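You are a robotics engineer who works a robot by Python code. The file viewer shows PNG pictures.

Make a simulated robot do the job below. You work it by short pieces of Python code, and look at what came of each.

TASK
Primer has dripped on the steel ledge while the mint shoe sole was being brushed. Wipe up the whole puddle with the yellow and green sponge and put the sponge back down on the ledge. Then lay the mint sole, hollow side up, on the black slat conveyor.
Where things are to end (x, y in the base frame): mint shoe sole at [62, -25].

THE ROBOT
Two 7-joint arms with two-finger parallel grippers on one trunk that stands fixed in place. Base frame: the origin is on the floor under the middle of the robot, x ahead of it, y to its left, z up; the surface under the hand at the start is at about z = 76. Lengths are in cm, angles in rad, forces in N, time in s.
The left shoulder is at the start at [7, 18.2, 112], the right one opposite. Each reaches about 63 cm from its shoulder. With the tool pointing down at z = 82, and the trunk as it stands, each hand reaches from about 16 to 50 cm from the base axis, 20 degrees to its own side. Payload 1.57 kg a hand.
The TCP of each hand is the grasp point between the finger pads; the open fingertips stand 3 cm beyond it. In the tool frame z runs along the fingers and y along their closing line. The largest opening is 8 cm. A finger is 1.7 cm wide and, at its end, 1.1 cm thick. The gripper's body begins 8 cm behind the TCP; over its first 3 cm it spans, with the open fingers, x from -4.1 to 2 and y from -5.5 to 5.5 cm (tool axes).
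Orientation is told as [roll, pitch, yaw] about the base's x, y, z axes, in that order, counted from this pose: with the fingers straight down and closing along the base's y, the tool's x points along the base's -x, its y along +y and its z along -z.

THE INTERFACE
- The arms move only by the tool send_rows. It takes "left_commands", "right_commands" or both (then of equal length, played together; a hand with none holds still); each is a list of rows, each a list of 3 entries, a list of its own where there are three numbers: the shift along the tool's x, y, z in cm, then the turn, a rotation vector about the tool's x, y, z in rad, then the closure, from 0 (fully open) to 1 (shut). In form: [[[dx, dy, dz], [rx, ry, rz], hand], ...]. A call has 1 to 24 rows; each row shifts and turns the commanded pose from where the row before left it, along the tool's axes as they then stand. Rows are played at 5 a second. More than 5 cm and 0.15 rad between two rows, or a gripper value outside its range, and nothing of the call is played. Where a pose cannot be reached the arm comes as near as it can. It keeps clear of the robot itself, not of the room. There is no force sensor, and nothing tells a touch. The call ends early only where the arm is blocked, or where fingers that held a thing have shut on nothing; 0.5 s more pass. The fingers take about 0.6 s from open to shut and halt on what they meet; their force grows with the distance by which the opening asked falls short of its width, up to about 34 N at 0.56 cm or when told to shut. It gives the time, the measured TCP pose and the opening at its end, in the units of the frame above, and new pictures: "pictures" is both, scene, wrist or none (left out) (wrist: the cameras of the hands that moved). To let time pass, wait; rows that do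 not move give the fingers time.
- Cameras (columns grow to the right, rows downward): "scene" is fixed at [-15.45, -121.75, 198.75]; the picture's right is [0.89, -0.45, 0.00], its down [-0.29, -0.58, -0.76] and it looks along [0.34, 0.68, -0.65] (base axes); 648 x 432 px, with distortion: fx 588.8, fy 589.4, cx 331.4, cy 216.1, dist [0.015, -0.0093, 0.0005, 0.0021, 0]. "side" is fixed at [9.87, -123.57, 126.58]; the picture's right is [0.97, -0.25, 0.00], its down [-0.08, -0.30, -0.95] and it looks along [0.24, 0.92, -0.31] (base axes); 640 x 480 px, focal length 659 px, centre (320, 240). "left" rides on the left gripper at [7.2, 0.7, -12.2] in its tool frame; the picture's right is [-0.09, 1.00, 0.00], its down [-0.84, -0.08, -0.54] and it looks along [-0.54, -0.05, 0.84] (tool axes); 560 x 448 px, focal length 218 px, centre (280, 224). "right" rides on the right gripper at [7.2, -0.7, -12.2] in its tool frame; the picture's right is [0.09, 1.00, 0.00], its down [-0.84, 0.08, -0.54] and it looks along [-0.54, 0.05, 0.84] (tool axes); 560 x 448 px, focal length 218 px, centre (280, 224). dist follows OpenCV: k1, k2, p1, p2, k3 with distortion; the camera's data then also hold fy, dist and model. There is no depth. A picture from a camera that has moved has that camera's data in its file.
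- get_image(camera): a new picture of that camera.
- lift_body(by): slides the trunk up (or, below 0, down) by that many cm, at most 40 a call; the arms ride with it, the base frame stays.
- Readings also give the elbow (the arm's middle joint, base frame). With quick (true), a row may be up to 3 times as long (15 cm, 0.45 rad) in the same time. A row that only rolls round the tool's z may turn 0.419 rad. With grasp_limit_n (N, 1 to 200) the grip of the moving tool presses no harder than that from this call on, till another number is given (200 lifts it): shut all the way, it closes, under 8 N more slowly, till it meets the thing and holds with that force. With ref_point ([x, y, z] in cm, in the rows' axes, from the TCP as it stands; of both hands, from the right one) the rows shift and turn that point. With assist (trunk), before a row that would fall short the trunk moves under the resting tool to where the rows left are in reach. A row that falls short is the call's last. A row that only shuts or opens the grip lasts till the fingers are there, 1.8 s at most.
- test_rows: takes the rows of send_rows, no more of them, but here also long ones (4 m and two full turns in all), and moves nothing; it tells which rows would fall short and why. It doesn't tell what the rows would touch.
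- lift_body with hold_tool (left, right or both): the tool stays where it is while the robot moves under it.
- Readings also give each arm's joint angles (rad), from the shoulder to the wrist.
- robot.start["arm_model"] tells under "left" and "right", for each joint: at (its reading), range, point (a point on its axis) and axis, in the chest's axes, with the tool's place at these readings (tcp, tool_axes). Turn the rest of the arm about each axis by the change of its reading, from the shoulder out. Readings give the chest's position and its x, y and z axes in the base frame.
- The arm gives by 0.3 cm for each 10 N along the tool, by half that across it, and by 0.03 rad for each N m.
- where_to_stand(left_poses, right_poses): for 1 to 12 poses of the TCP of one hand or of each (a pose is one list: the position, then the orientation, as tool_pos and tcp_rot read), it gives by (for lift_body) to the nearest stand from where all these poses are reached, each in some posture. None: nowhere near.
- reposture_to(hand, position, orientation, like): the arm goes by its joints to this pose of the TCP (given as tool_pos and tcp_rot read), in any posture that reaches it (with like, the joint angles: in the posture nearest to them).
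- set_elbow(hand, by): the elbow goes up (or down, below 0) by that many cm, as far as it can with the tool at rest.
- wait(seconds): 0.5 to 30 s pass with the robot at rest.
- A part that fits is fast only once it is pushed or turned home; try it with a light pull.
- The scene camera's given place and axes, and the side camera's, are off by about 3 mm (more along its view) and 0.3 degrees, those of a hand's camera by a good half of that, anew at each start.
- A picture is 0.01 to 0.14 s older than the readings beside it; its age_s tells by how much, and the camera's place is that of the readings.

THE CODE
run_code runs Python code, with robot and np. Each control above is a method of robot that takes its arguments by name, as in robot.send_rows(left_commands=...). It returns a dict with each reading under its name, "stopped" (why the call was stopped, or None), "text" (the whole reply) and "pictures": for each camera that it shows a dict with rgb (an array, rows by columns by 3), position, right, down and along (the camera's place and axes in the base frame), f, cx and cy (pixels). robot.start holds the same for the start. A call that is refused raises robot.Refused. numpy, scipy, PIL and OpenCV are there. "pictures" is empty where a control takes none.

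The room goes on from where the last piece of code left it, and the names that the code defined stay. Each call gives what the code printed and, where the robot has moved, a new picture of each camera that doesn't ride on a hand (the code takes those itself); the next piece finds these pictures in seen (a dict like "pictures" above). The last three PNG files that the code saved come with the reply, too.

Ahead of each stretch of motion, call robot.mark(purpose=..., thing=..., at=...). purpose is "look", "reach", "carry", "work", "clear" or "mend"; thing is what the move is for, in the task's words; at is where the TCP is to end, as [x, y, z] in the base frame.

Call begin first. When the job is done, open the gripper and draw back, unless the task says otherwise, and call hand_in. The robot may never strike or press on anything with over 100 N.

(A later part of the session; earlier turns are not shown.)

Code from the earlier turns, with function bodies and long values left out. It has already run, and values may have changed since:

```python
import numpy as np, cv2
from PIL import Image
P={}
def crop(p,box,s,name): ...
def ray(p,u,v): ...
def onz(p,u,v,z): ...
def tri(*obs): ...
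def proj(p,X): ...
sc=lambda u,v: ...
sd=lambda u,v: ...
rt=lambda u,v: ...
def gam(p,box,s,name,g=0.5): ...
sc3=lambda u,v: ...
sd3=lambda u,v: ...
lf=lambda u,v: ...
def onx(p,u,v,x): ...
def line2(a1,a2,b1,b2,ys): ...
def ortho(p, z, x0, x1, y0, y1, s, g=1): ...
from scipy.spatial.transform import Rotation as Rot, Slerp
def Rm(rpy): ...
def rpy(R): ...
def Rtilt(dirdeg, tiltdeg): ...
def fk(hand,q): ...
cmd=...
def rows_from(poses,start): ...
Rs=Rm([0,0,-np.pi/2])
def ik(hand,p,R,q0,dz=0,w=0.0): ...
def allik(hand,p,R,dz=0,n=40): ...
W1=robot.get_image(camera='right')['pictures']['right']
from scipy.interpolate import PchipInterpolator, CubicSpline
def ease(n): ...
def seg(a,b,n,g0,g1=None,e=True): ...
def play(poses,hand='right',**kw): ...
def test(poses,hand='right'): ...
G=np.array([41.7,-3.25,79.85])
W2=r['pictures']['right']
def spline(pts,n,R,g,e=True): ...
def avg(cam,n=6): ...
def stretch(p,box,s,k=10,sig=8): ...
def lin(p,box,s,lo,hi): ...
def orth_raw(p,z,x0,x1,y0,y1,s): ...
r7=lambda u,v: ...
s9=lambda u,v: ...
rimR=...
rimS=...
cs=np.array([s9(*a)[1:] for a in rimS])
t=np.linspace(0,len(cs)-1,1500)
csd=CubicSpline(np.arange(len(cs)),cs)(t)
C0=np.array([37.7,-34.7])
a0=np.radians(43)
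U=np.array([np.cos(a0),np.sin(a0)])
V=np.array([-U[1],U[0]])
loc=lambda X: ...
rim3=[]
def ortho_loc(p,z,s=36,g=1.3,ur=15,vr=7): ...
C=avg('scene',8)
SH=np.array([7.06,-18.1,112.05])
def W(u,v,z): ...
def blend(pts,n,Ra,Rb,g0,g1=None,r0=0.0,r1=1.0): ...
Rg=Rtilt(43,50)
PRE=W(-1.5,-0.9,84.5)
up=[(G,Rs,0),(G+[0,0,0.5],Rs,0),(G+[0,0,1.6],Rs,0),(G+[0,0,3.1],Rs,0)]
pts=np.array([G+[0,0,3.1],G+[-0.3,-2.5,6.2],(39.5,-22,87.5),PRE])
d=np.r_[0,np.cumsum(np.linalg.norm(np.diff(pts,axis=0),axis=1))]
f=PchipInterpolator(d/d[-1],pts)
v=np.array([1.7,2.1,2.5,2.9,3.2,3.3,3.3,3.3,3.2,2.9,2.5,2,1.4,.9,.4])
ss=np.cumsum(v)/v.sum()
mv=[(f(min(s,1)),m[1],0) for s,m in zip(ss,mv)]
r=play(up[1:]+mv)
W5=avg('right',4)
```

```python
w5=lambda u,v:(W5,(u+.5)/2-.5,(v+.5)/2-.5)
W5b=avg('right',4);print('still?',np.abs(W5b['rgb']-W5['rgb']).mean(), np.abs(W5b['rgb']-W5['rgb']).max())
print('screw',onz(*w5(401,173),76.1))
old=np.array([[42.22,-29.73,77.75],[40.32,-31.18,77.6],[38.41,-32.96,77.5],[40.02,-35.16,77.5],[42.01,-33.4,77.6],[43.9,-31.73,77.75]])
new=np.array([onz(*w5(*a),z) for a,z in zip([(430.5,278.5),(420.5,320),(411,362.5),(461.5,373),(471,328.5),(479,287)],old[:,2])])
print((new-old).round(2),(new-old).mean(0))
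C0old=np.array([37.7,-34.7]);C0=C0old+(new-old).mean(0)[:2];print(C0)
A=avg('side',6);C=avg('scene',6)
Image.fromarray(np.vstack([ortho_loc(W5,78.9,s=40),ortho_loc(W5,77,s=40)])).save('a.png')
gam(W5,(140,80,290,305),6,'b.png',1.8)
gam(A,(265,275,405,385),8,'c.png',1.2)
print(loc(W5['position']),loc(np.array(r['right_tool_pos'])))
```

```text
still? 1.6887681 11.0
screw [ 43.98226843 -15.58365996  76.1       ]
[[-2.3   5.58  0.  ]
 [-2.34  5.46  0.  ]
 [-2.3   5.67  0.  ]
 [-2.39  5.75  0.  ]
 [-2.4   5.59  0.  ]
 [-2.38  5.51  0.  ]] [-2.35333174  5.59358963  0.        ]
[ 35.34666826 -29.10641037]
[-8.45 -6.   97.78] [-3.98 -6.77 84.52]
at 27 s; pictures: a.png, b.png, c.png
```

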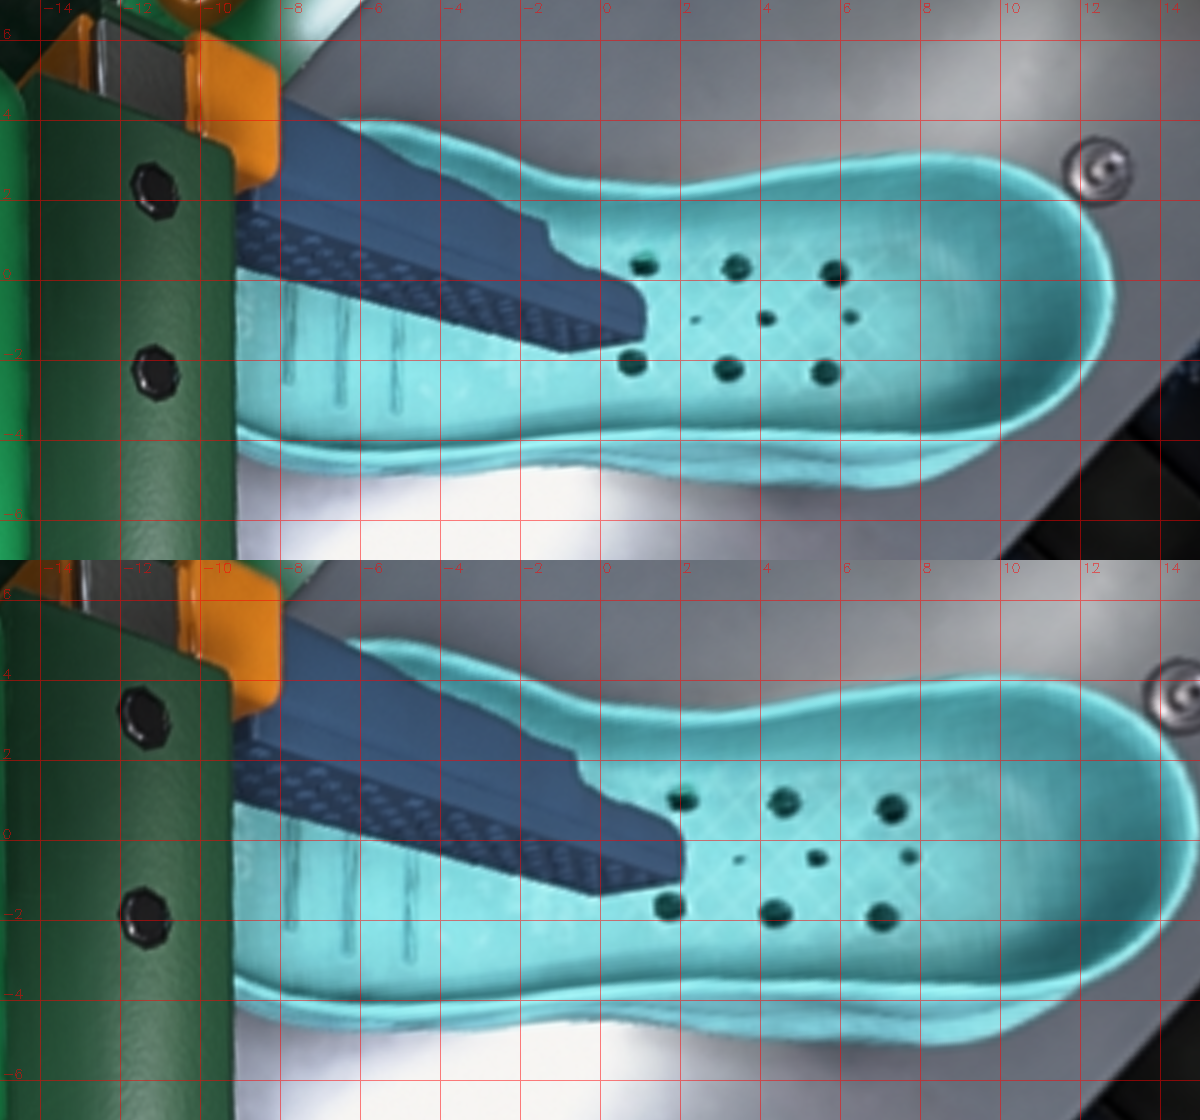

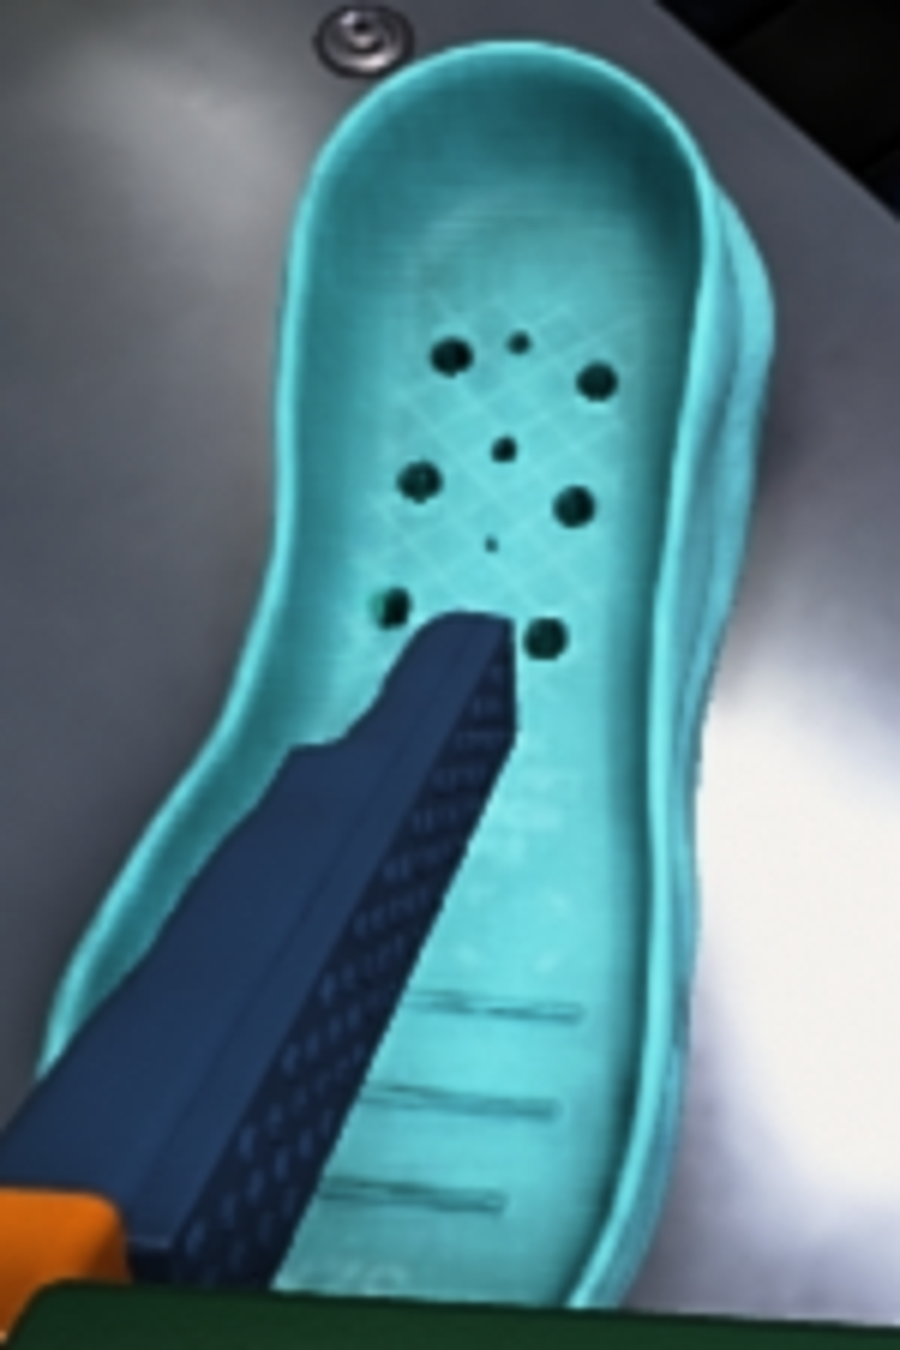

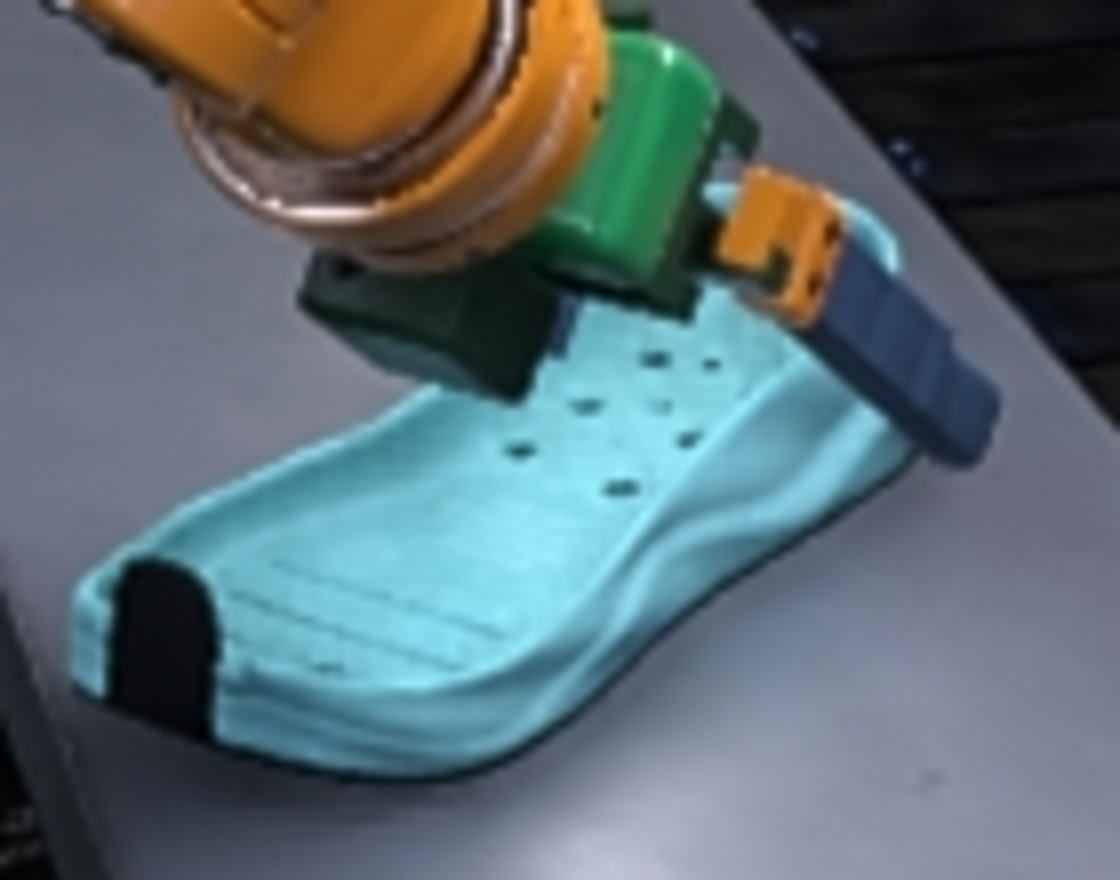

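```python
U3=np.r_[U,0];V3=np.r_[V,0]
Rp=Rot.from_rotvec(U3*np.radians(6)).as_matrix()@Rtilt(43,50)
print('tool z . V',Rp[:,2]@V3)
corner=W(2.5,-4.15,77.95)
GP=corner+0.85*Rp[:,0]-3*Rp[:,2];print(GP,loc(GP))
cen=W(-0.1,-0.4,76.0)
def place(d,zb=73.3,c=(62,-25)):
    Rz=Rot.from_euler('z',d-43,degrees=True).as_matrix()
    return np.r_[c,zb]+Rz@(GP-cen),Rz@Rp
for d in (-35,-42):
  for dz in (8,10,12,14):
    p,R=place(d);Z=np.array([0,0,dz]);w=p-21*R[:,2]
    print(d,dz,p.round(1),np.linalg.norm(w+Z-SH).round(1),robot.test_rows(right_commands=rows_from([(cmd['right'][0]+Z,cmd['right'][1],0),(GP+Z,Rp,0),(GP+Z+[0,0,4],Rp,0),(p+Z+[0,0,6],R,0),(p+Z,R,0)],cmd['right']))['text'][:200])
# belt height from slat gaps seen from two places
def prof(p,z,x0,x1,y0,y1):
    xs=np.arange(x0,x1,0.2);ys=np.arange(y0,y1,0.04);Y,X=np.meshgrid(ys,xs)
    uv=proj(p,np.stack([X,Y,np.full_like(X,z)],-1)).astype(np.float32)
    g=cv2.remap(p['rgb'].astype(np.float32).mean(2),uv[0],uv[1],cv2.INTER_LINEAR).mean(0)
    from scipy.ndimage import gaussian_filter1d as gf
    g=gf(g,3)-gf(g,20);return g/np.linalg.norm(g)
for z in np.arange(72,74.6,0.2):
    print(round(z,1),round(float(prof(W1,z,55,60,-8,8)@prof(W2,z,55,60,-8,8)),2),round(float(prof(W5,z,56,60,-20,0)@prof(W1,z,62,70,-20,0)),2),round(float(prof(W5,z,54,58,-45,-10)@prof(A,z,54,58,-45,-10)),2),round(float(prof(W5,z,54,58,-45,-10)@prof(C,z,54,58,-45,-10)),2))
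Image.fromarray(np.hstack([ortho(dict(W5,rgb=W5['rgb'].astype(np.uint8)),73.2,45,80,-50,-5,14,0.5),ortho(dict(C,rgb=C['rgb'].astype(np.uint8)),73.2,45,80,-50,-5,14,0.5)])).save('a.png')
```

```text
tool z . V 0.06718960104802212
[ 38.90807479 -31.82842821  80.51536983] [ 0.75 -4.42 80.52]
-35 8 [ 60.4 -28.8  77.8] 41.5 every row is in reach
-35 10 [ 60.4 -28.8  77.8] 40.9 every row is in reach
-35 12 [ 60.4 -28.8  77.8] 40.4 every row is in reach
-35 14 [ 60.4 -28.8  77.8] 40.0 every row is in reach
-42 8 [ 59.9 -28.6  77.8] 42.0 every row is in reach
-42 10 [ 59.9 -28.6  77.8] 41.4 every row is in reach
-42 12 [ 59.9 -28.6  77.8] 40.9 every row is in reach
-42 14 [ 59.9 -28.6  77.8] 40.6 every row is in reach
72.0 0.85 0.08 0.06 0.33
72.2 0.85 0.08 -0.02 0.37
72.4 0.83 0.02 -0.12 0.42
72.6 0.81 -0.11 -0.26 0.48
72.8 0.78 -0.25 -0.36 0.53
73.0 0.74 -0.34 -0.16 0.55
73.2 0.71 -0.17 0.29 0.56
73.4 0.67 0.73 0.61 0.55
73.6 0.63 0.51 0.51 0.52
73.8 0.59 -0.15 0.14 0.46
74.0 0.55 -0.24 -0.12 0.36
74.2 0.53 -0.11 -0.22 0.24
74.4 0.48 0.02 -0.2 0.12
at 27 s; pictures: scene, side, a.png
```

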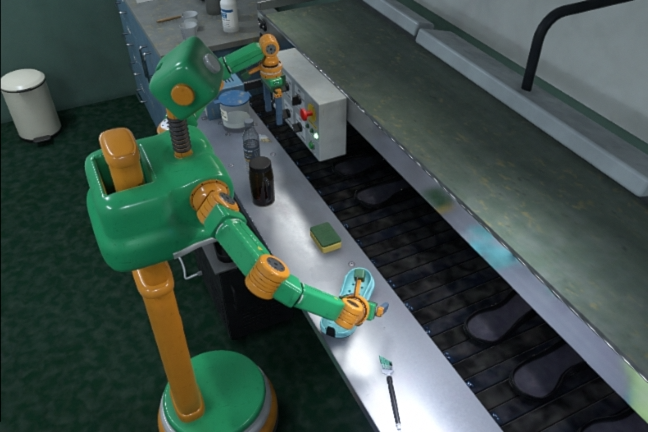

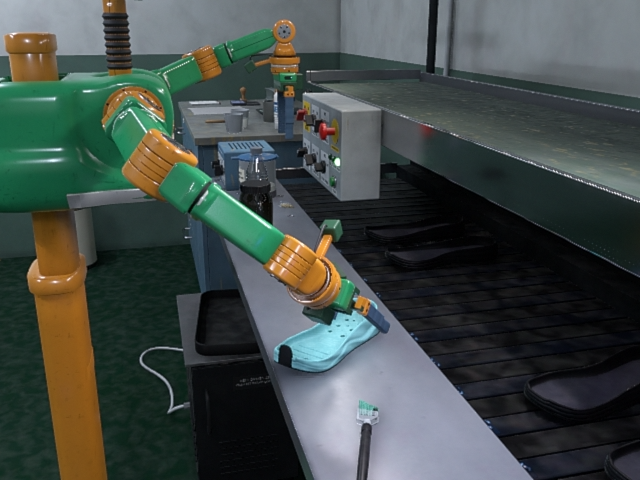

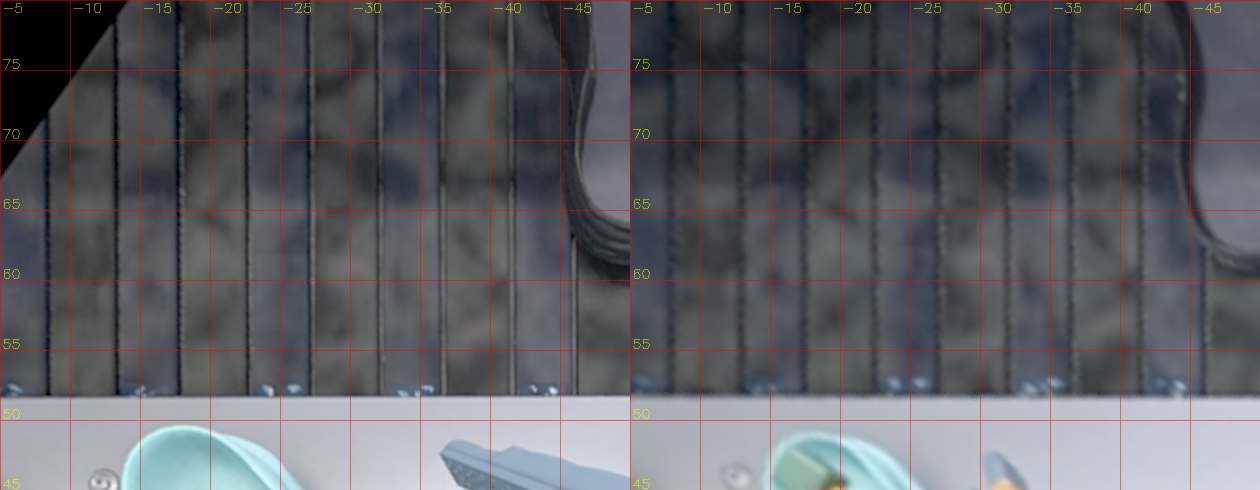

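```python
robot.mark(purpose='reach',thing='mint shoe sole',at=list(map(float,GP)))
r=robot.lift_body(by=-11,hold_tool='right');print(r['text'])
W6=avg('right',4)
Image.fromarray(ortho_loc(W6,77.6,s=40)).save('a.png')
print([list(np.round([(o[:2]-C0old)@U,(o[:2]-C0old)@V],2)) for o in old])
crop(robot.get_image(camera='left')['pictures']['left'],(0,0,560,448),1,'b.png')
```

```text
time: 28.9
left_tool_pos: [41.1, 32.03, 92.57]
left_tcp_rot: [0.002, 0.001, 0.002]
left_opening: 7.99
left_joint angles: [1.906, 0.867, -1.527, 1.037, 1.609, -1.939, 0.185]
left_elbow: [21.87, 33.44, 106.13]
right_tool_pos: [37.03, -36.54, 84.6]
right_tcp_rot: [-0.001, 0.87, -2.391]
right_opening: 7.99
right_joint angles: [1.145, 1.702, -1.346, 1.44, -0.627, 1.025, -1.349]
right_elbow: [6.66, -39.89, 101.79]
trunk travel left (down, up): [-64.8, 29.2]
chest position: [0.19, -0.09, 101.04]
chest axes: [[1.0, 0.0, -0.0022], [0.0, 1.0, 0.0006], [0.0022, -0.0006, 1.0]]
[[np.float64(6.7), np.float64(0.55)], [np.float64(4.32), np.float64(0.79)], [np.float64(1.71), np.float64(0.79)], [np.float64(1.38), np.float64(-1.92)], [np.float64(4.04), np.float64(-1.99)], [np.float64(6.56), np.float64(-2.06)]]
at 29 s; pictures: scene, side, a.png, b.png
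```

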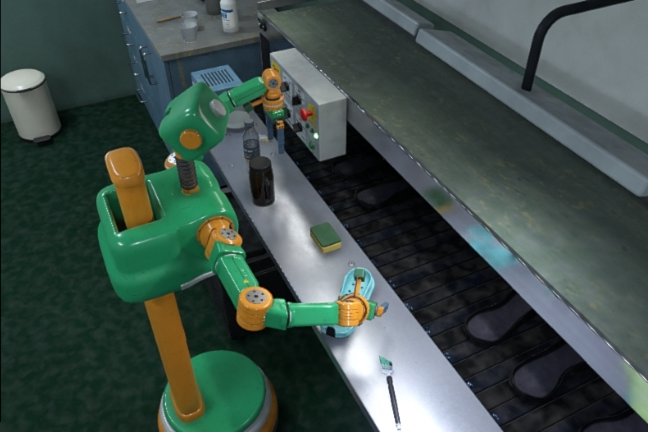

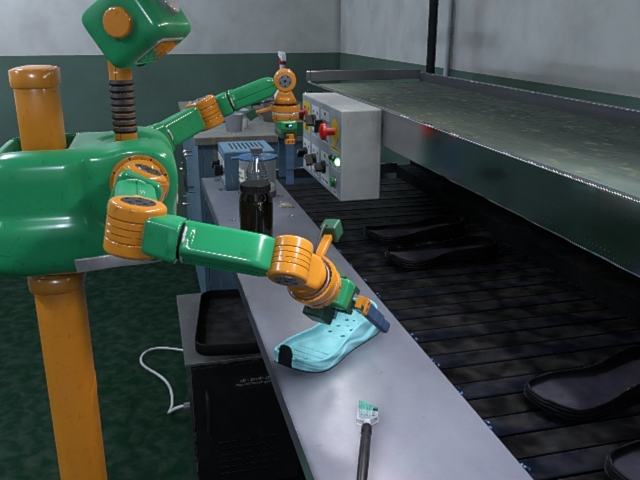

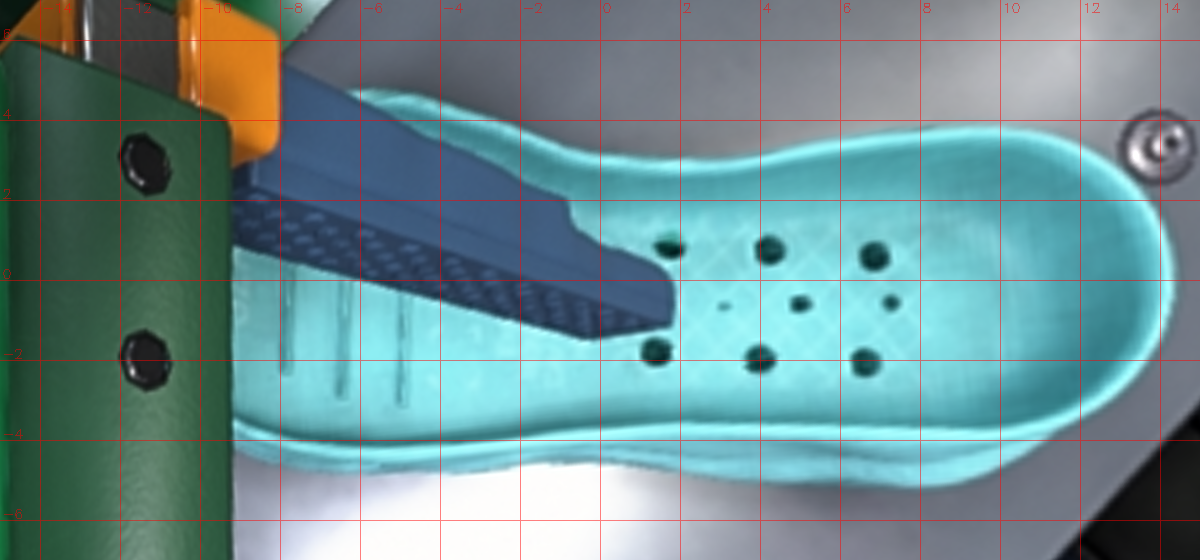

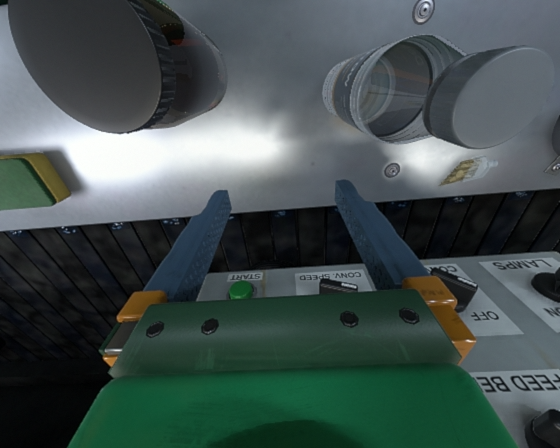

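```python
cmd['right']=[np.array(r['right_tool_pos']),Rm(r['right_tcp_rot'])]
ps=blend([cmd['right'][0],GP+[0,0,2.3]-0.9*U3-0.15*V3,GP],9,cmd['right'][1],Rp,0.0,0.58,0,0.6)
test(ps)
r=play(ps)
print(loc(np.array(r['right_tool_pos'])))
W7=avg('right',4);A=avg('side',4)
gam(W7,(170,70,370,310),5,'a.png',1.4)
gam(A,(265,275,405,385),8,'b.png',1.0)
Image.fromarray(ortho_loc(W7,77.6,s=40)).save('c.png')
```

```text
every row is in reach
stopped None t 31.9 pos [39.1, -31.77, 80.46] cmd [ 38.91 -31.83  80.52] rot [-0.157, 0.866, -2.51] cmd [-0.162  0.866 -2.515] open 3.4 q [1.061, 1.567, -1.386, 1.496, -0.621, 0.864, -1.272] elbow [8.94, -39.81, 100.36] chest [0.2, -0.08, 101.05]
[ 0.93 -4.51 80.46]
at 32 s; pictures: scene, side, a.png, b.png, c.png
```

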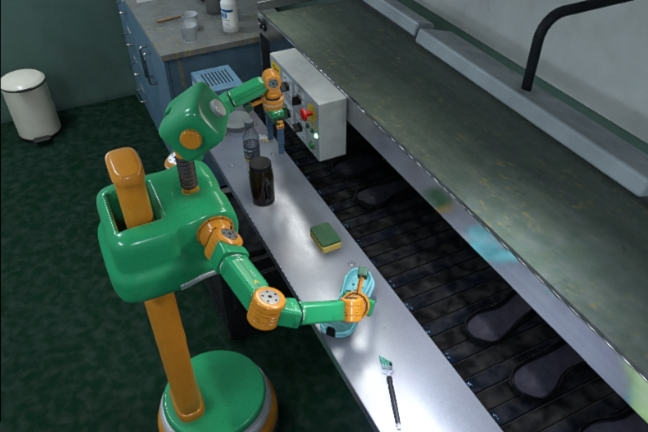

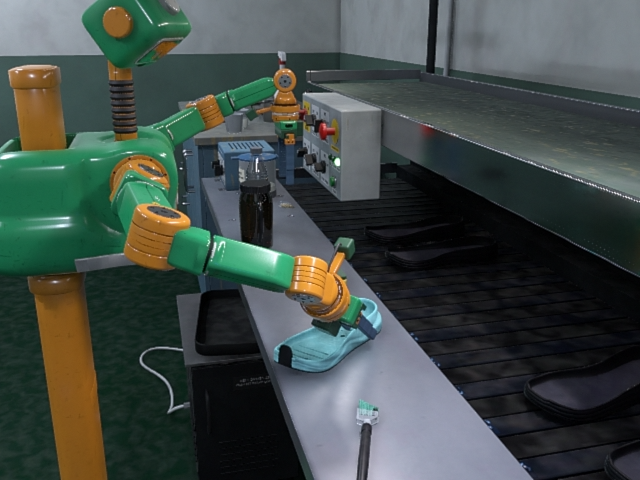

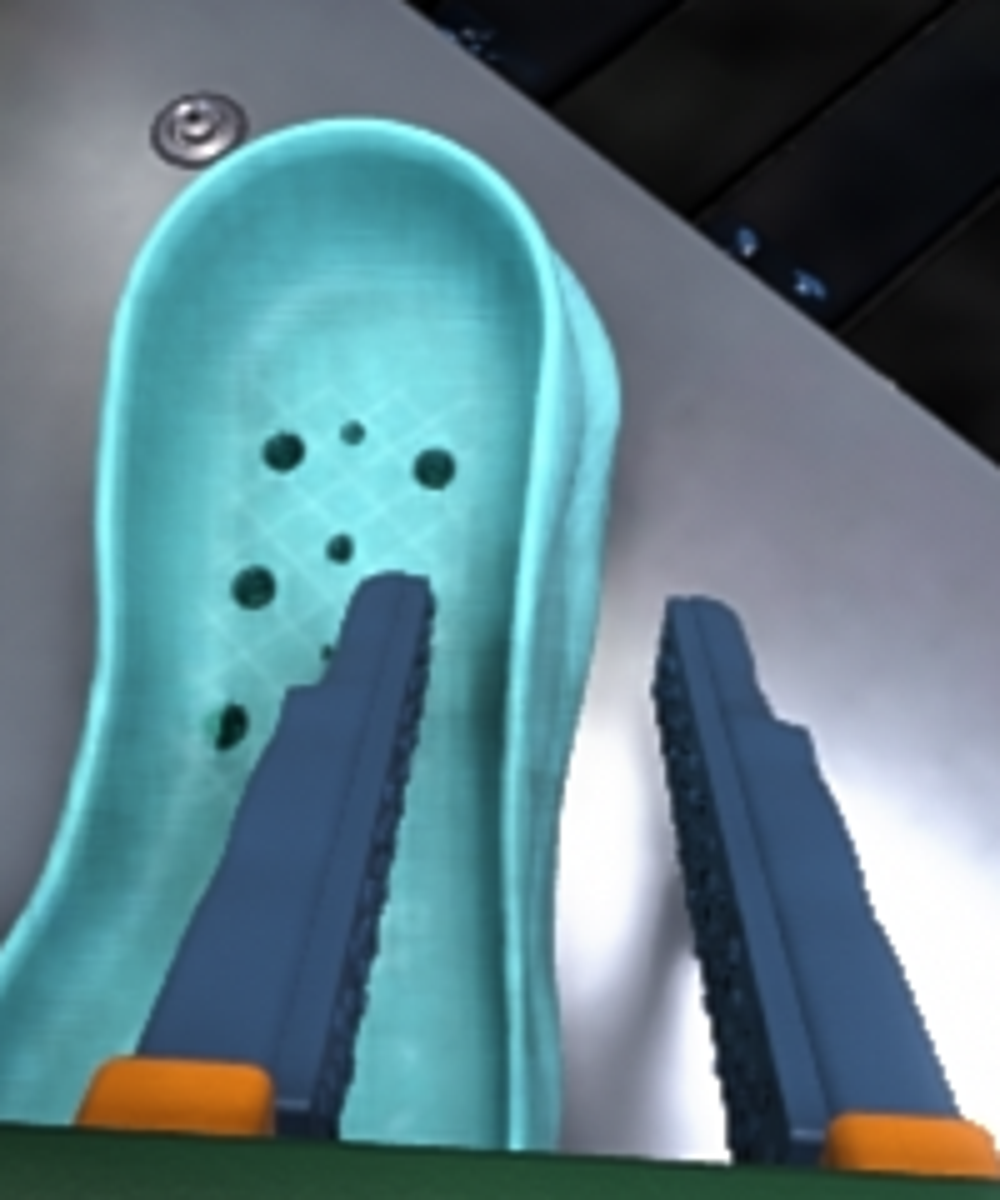

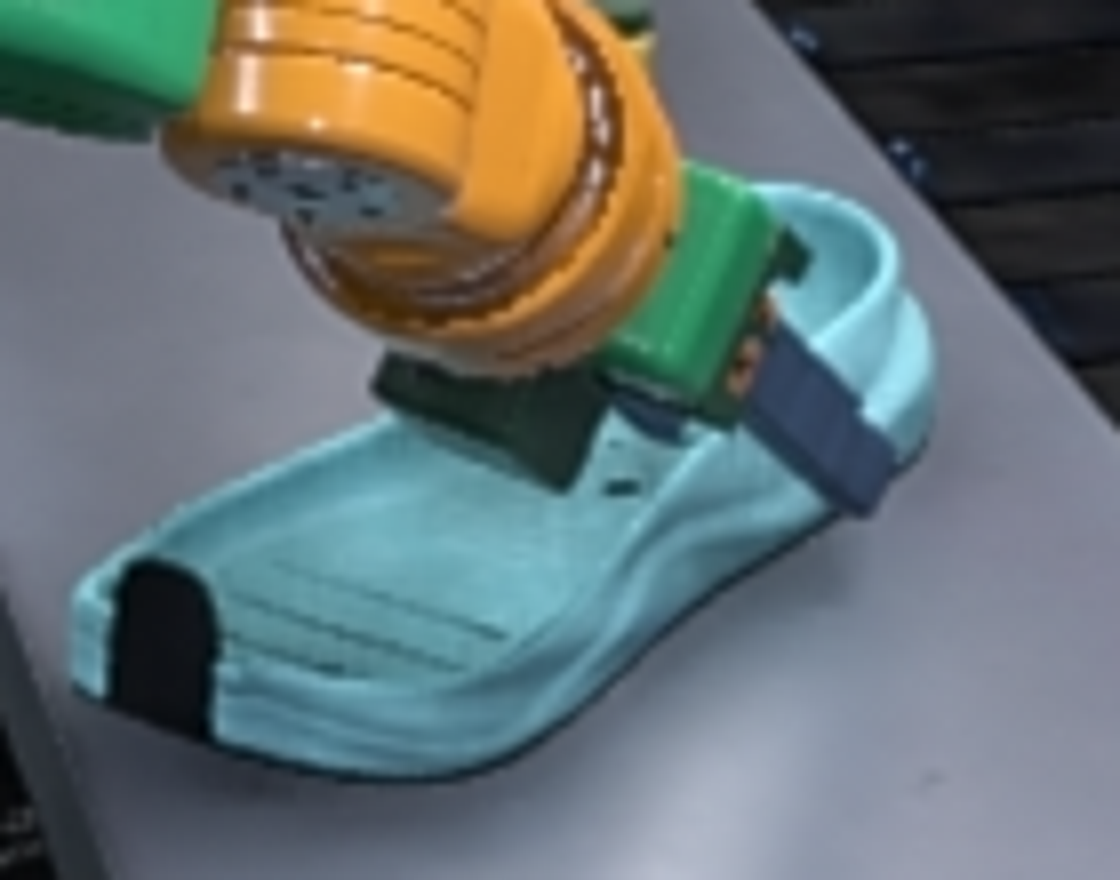

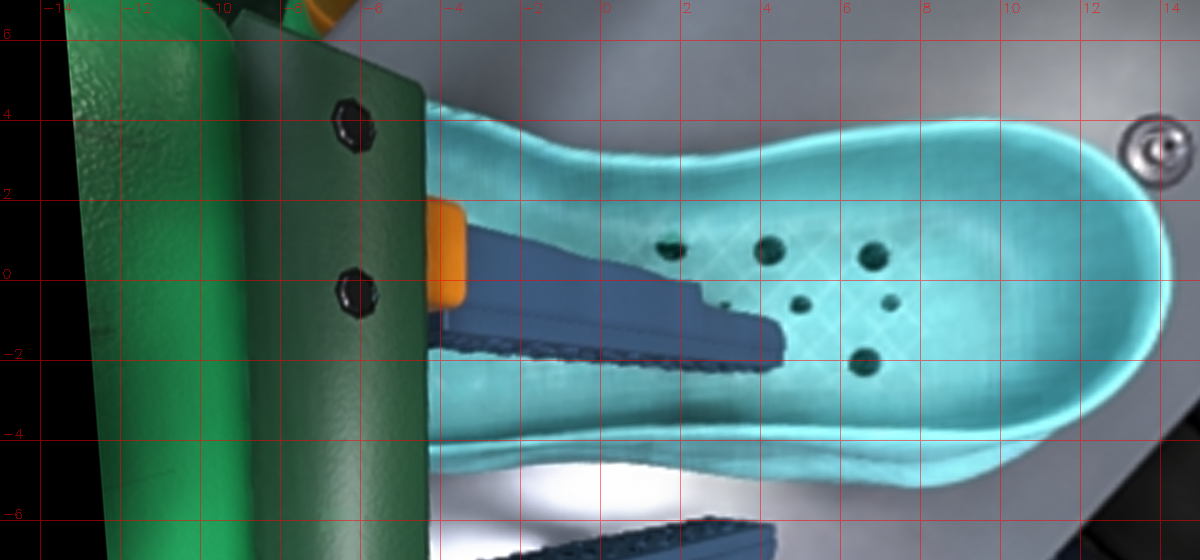

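```python
cmd['right']=[GP+[0.19,0.16,-0.1],Rp]
r=play([(cmd['right'][0],Rp,1)],grasp_limit_n=25)
W8=avg('right',4);A=avg('side',4)
gam(W8,(170,70,370,310),5,'a.png',1.4)
gam(A,(265,275,405,385),8,'b.png',1.0)
```

```text
stopped None t 33.1 pos [39.24, -31.84, 80.35] cmd [ 39.1  -31.67  80.42] rot [-0.167, 0.87, -2.521] cmd [-0.162  0.866 -2.515] open 1.14 q [1.058, 1.562, -1.388, 1.482, -0.606, 0.869, -1.283] elbow [9.12, -39.91, 100.25] chest [0.2, -0.08, 101.05]
at 33 s; pictures: scene, side, a.png, b.png
```

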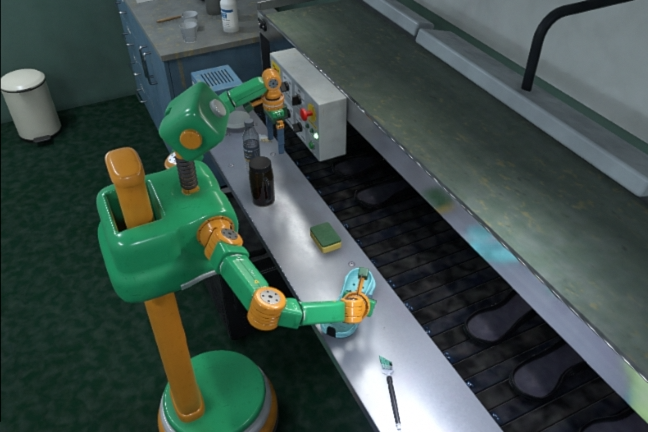

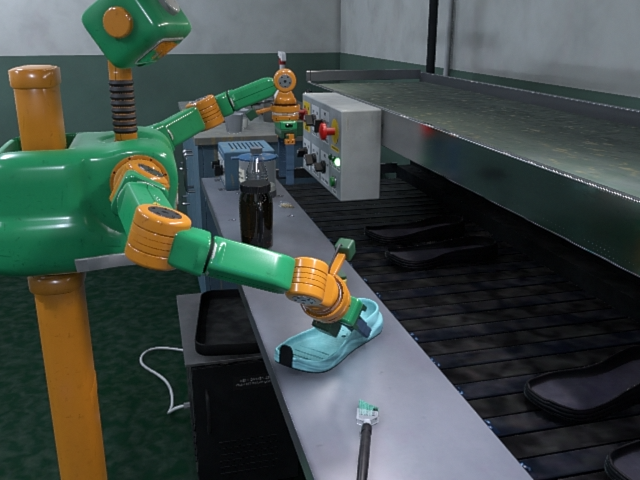

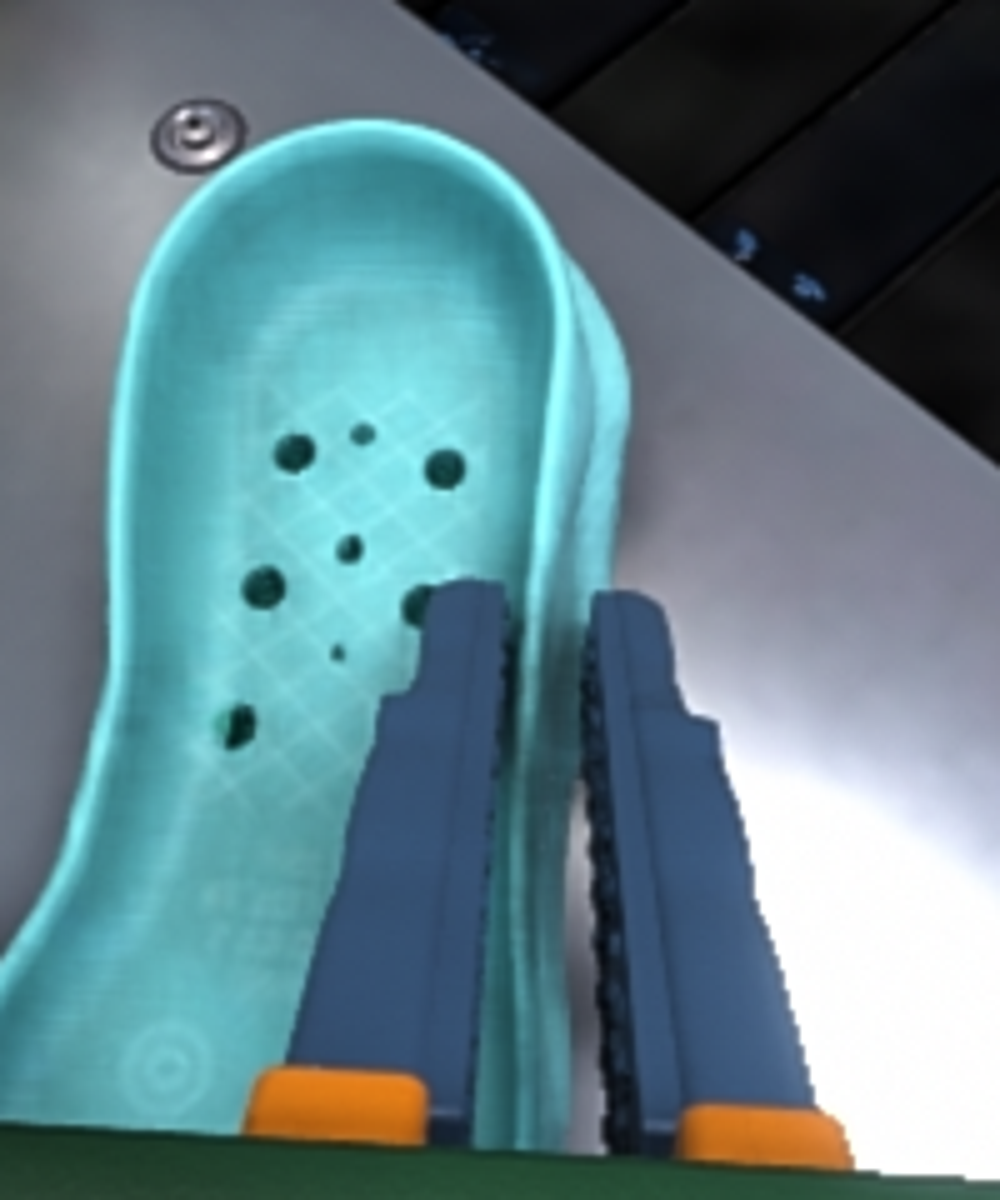

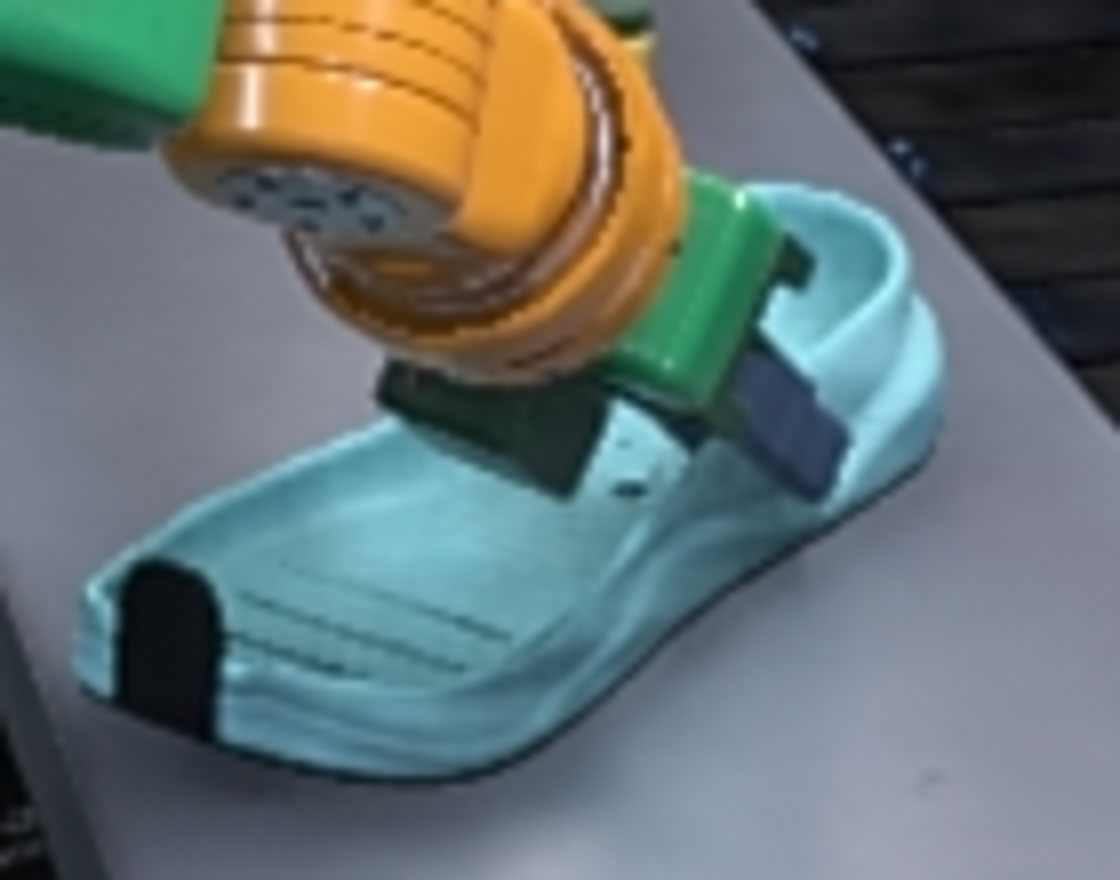

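```python
GPm=np.array(r['right_tool_pos']);Rpm=Rm(r['right_tcp_rot'])
robot.mark(purpose='carry',thing='mint shoe sole',at=[60.4,-28.8,78.0])
ps=seg(cmd['right'],(cmd['right'][0]+[0.5,0,3.5],Rp),6,1)
r=play(ps)
W9=avg('right',4);A=avg('side',4)
gam(W9,(170,70,370,310),5,'a.png',1.4)
gam(A,(265,265,405,385),8,'b.png',1.0)
```

```text
stopped None t 34.6 pos [39.65, -31.68, 84.06] cmd [ 39.6  -31.67  83.92] rot [-0.165, 0.868, -2.519] cmd [-0.162  0.866 -2.515] open 1.14 q [1.127, 1.585, -1.299, 1.51, -0.716, 0.962, -1.119] elbow [8.86, -40.13, 100.89] chest [0.22, -0.09, 101.05]
at 35 s; pictures: scene, side, a.png, b.png
```

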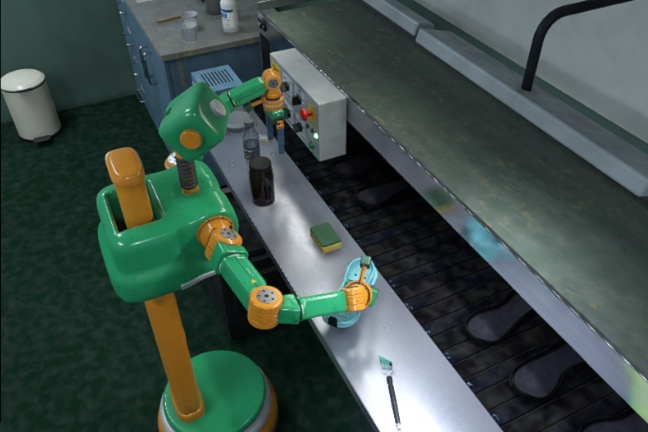

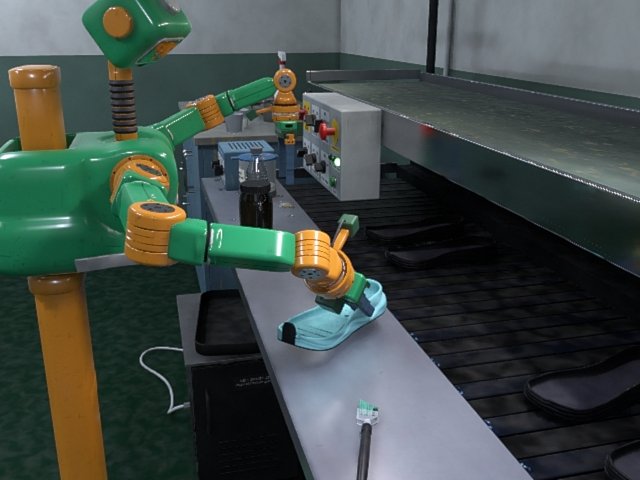

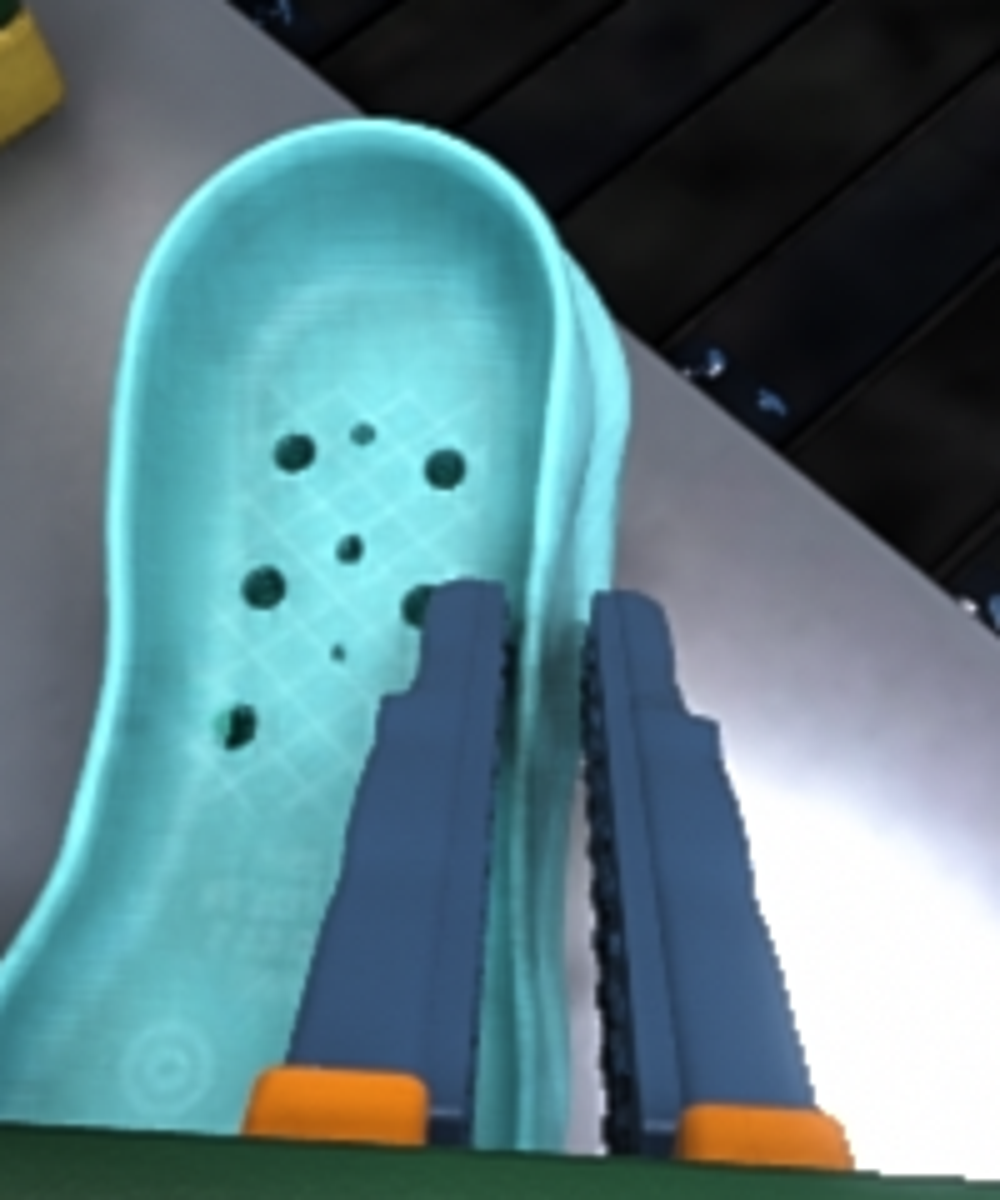

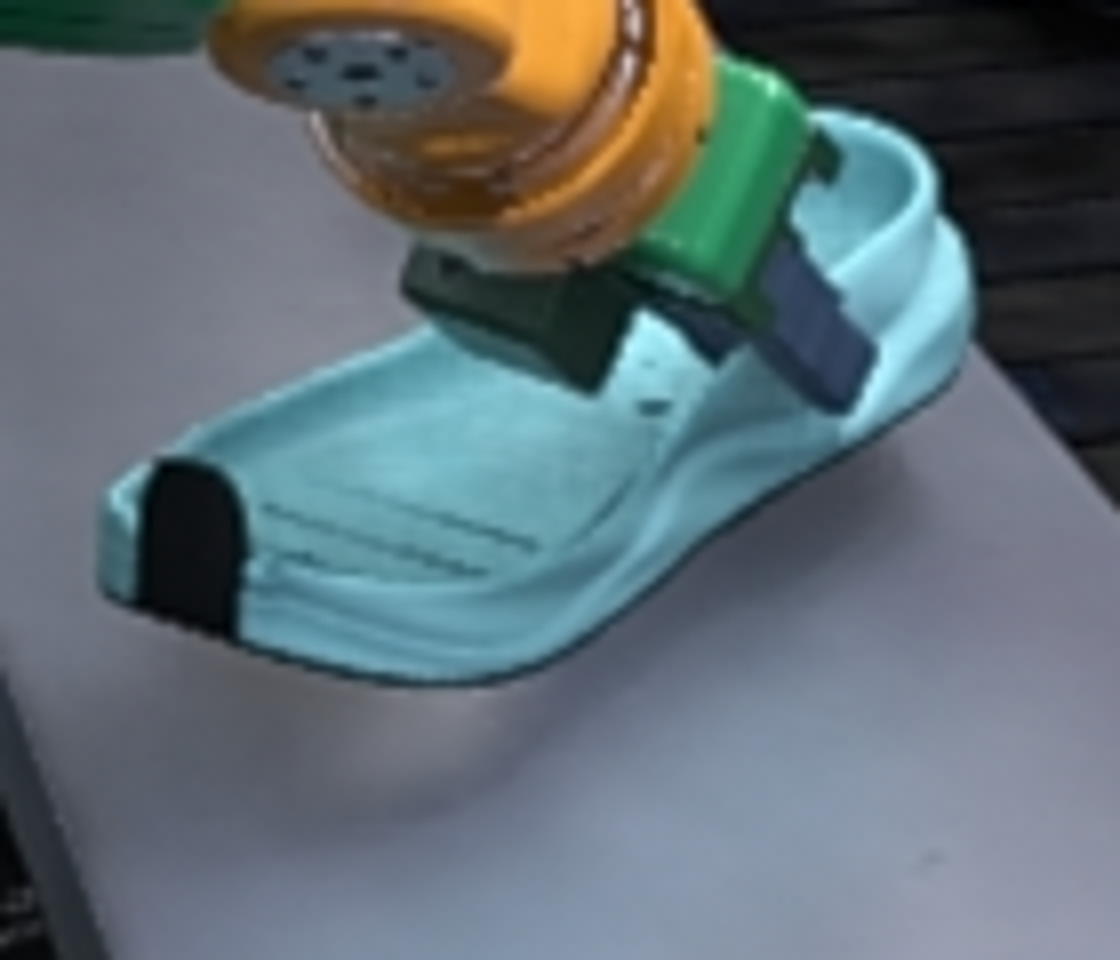

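```python
cen=W(-0.1,-0.68,76.0)
D=-36
Rz=Rot.from_euler('z',D-43,degrees=True).as_matrix()
PL=np.r_[62,-25,73.5]+Rz@(GPm-cen);RL=Rz@Rp;print(PL)
ps=blend([cmd['right'][0],(51,-29.8,83.9),PL+[-1.2,0,4.7],PL+[0,0,3.2]],19,Rp,RL,1,1,0,0.95)
dn=seg((ps[-1][0],RL),(PL,RL),5,1)
print(max(np.linalg.norm(x[1]) for x in rows_from(ps,cmd['right'])))
print([ (p+R@[7.2,-.7,-12.2]).round(1) for p,R,_ in ps[-7:]])
t=robot.test_rows(right_commands=rows_from(ps+dn,cmd['right']))['text'];print(t)
assert 'every row' in t
robot.mark(purpose='carry',thing='mint shoe sole',at=list(map(float,PL)))
r=play(ps)
W10=avg('right',4);A=avg('side',4);C=avg('scene',4)
gam(W10,(170,70,370,310),5,'a.png',1.0)
gam(A,(340,190,560,370),5,'b.png',0.8)
gam(C,(330,180,500,330),6,'c.png',0.8)
```

```text
[ 60.54011249 -28.85204073  77.85      ]
0.11414792323322286
[array([ 52. , -28. ,  96.7]), array([ 53.5, -27.5,  96.4]), array([ 54.6, -27.1,  96. ]), array([ 55.4, -26.9,  95.6]), array([ 55.9, -26.7,  95. ]), array([ 56.2, -26.6,  94.5]), array([ 56.3, -26.6,  94.4])]
every row is in reach
stopped None t 39.1 pos [60.49, -28.95, 81.15] cmd [ 60.54 -28.85  81.05] rot [-0.162, 0.862, 2.392] cmd [-0.162  0.866  2.389] open 1.1 q [1.307, 0.469, -1.311, 0.871, -2.618, 1.045, 1.29] elbow [26.88, -26.2, 96.09] chest [0.41, 0.12, 100.97]
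at 39 s; pictures: scene, side, a.png, b.png, c.png
```

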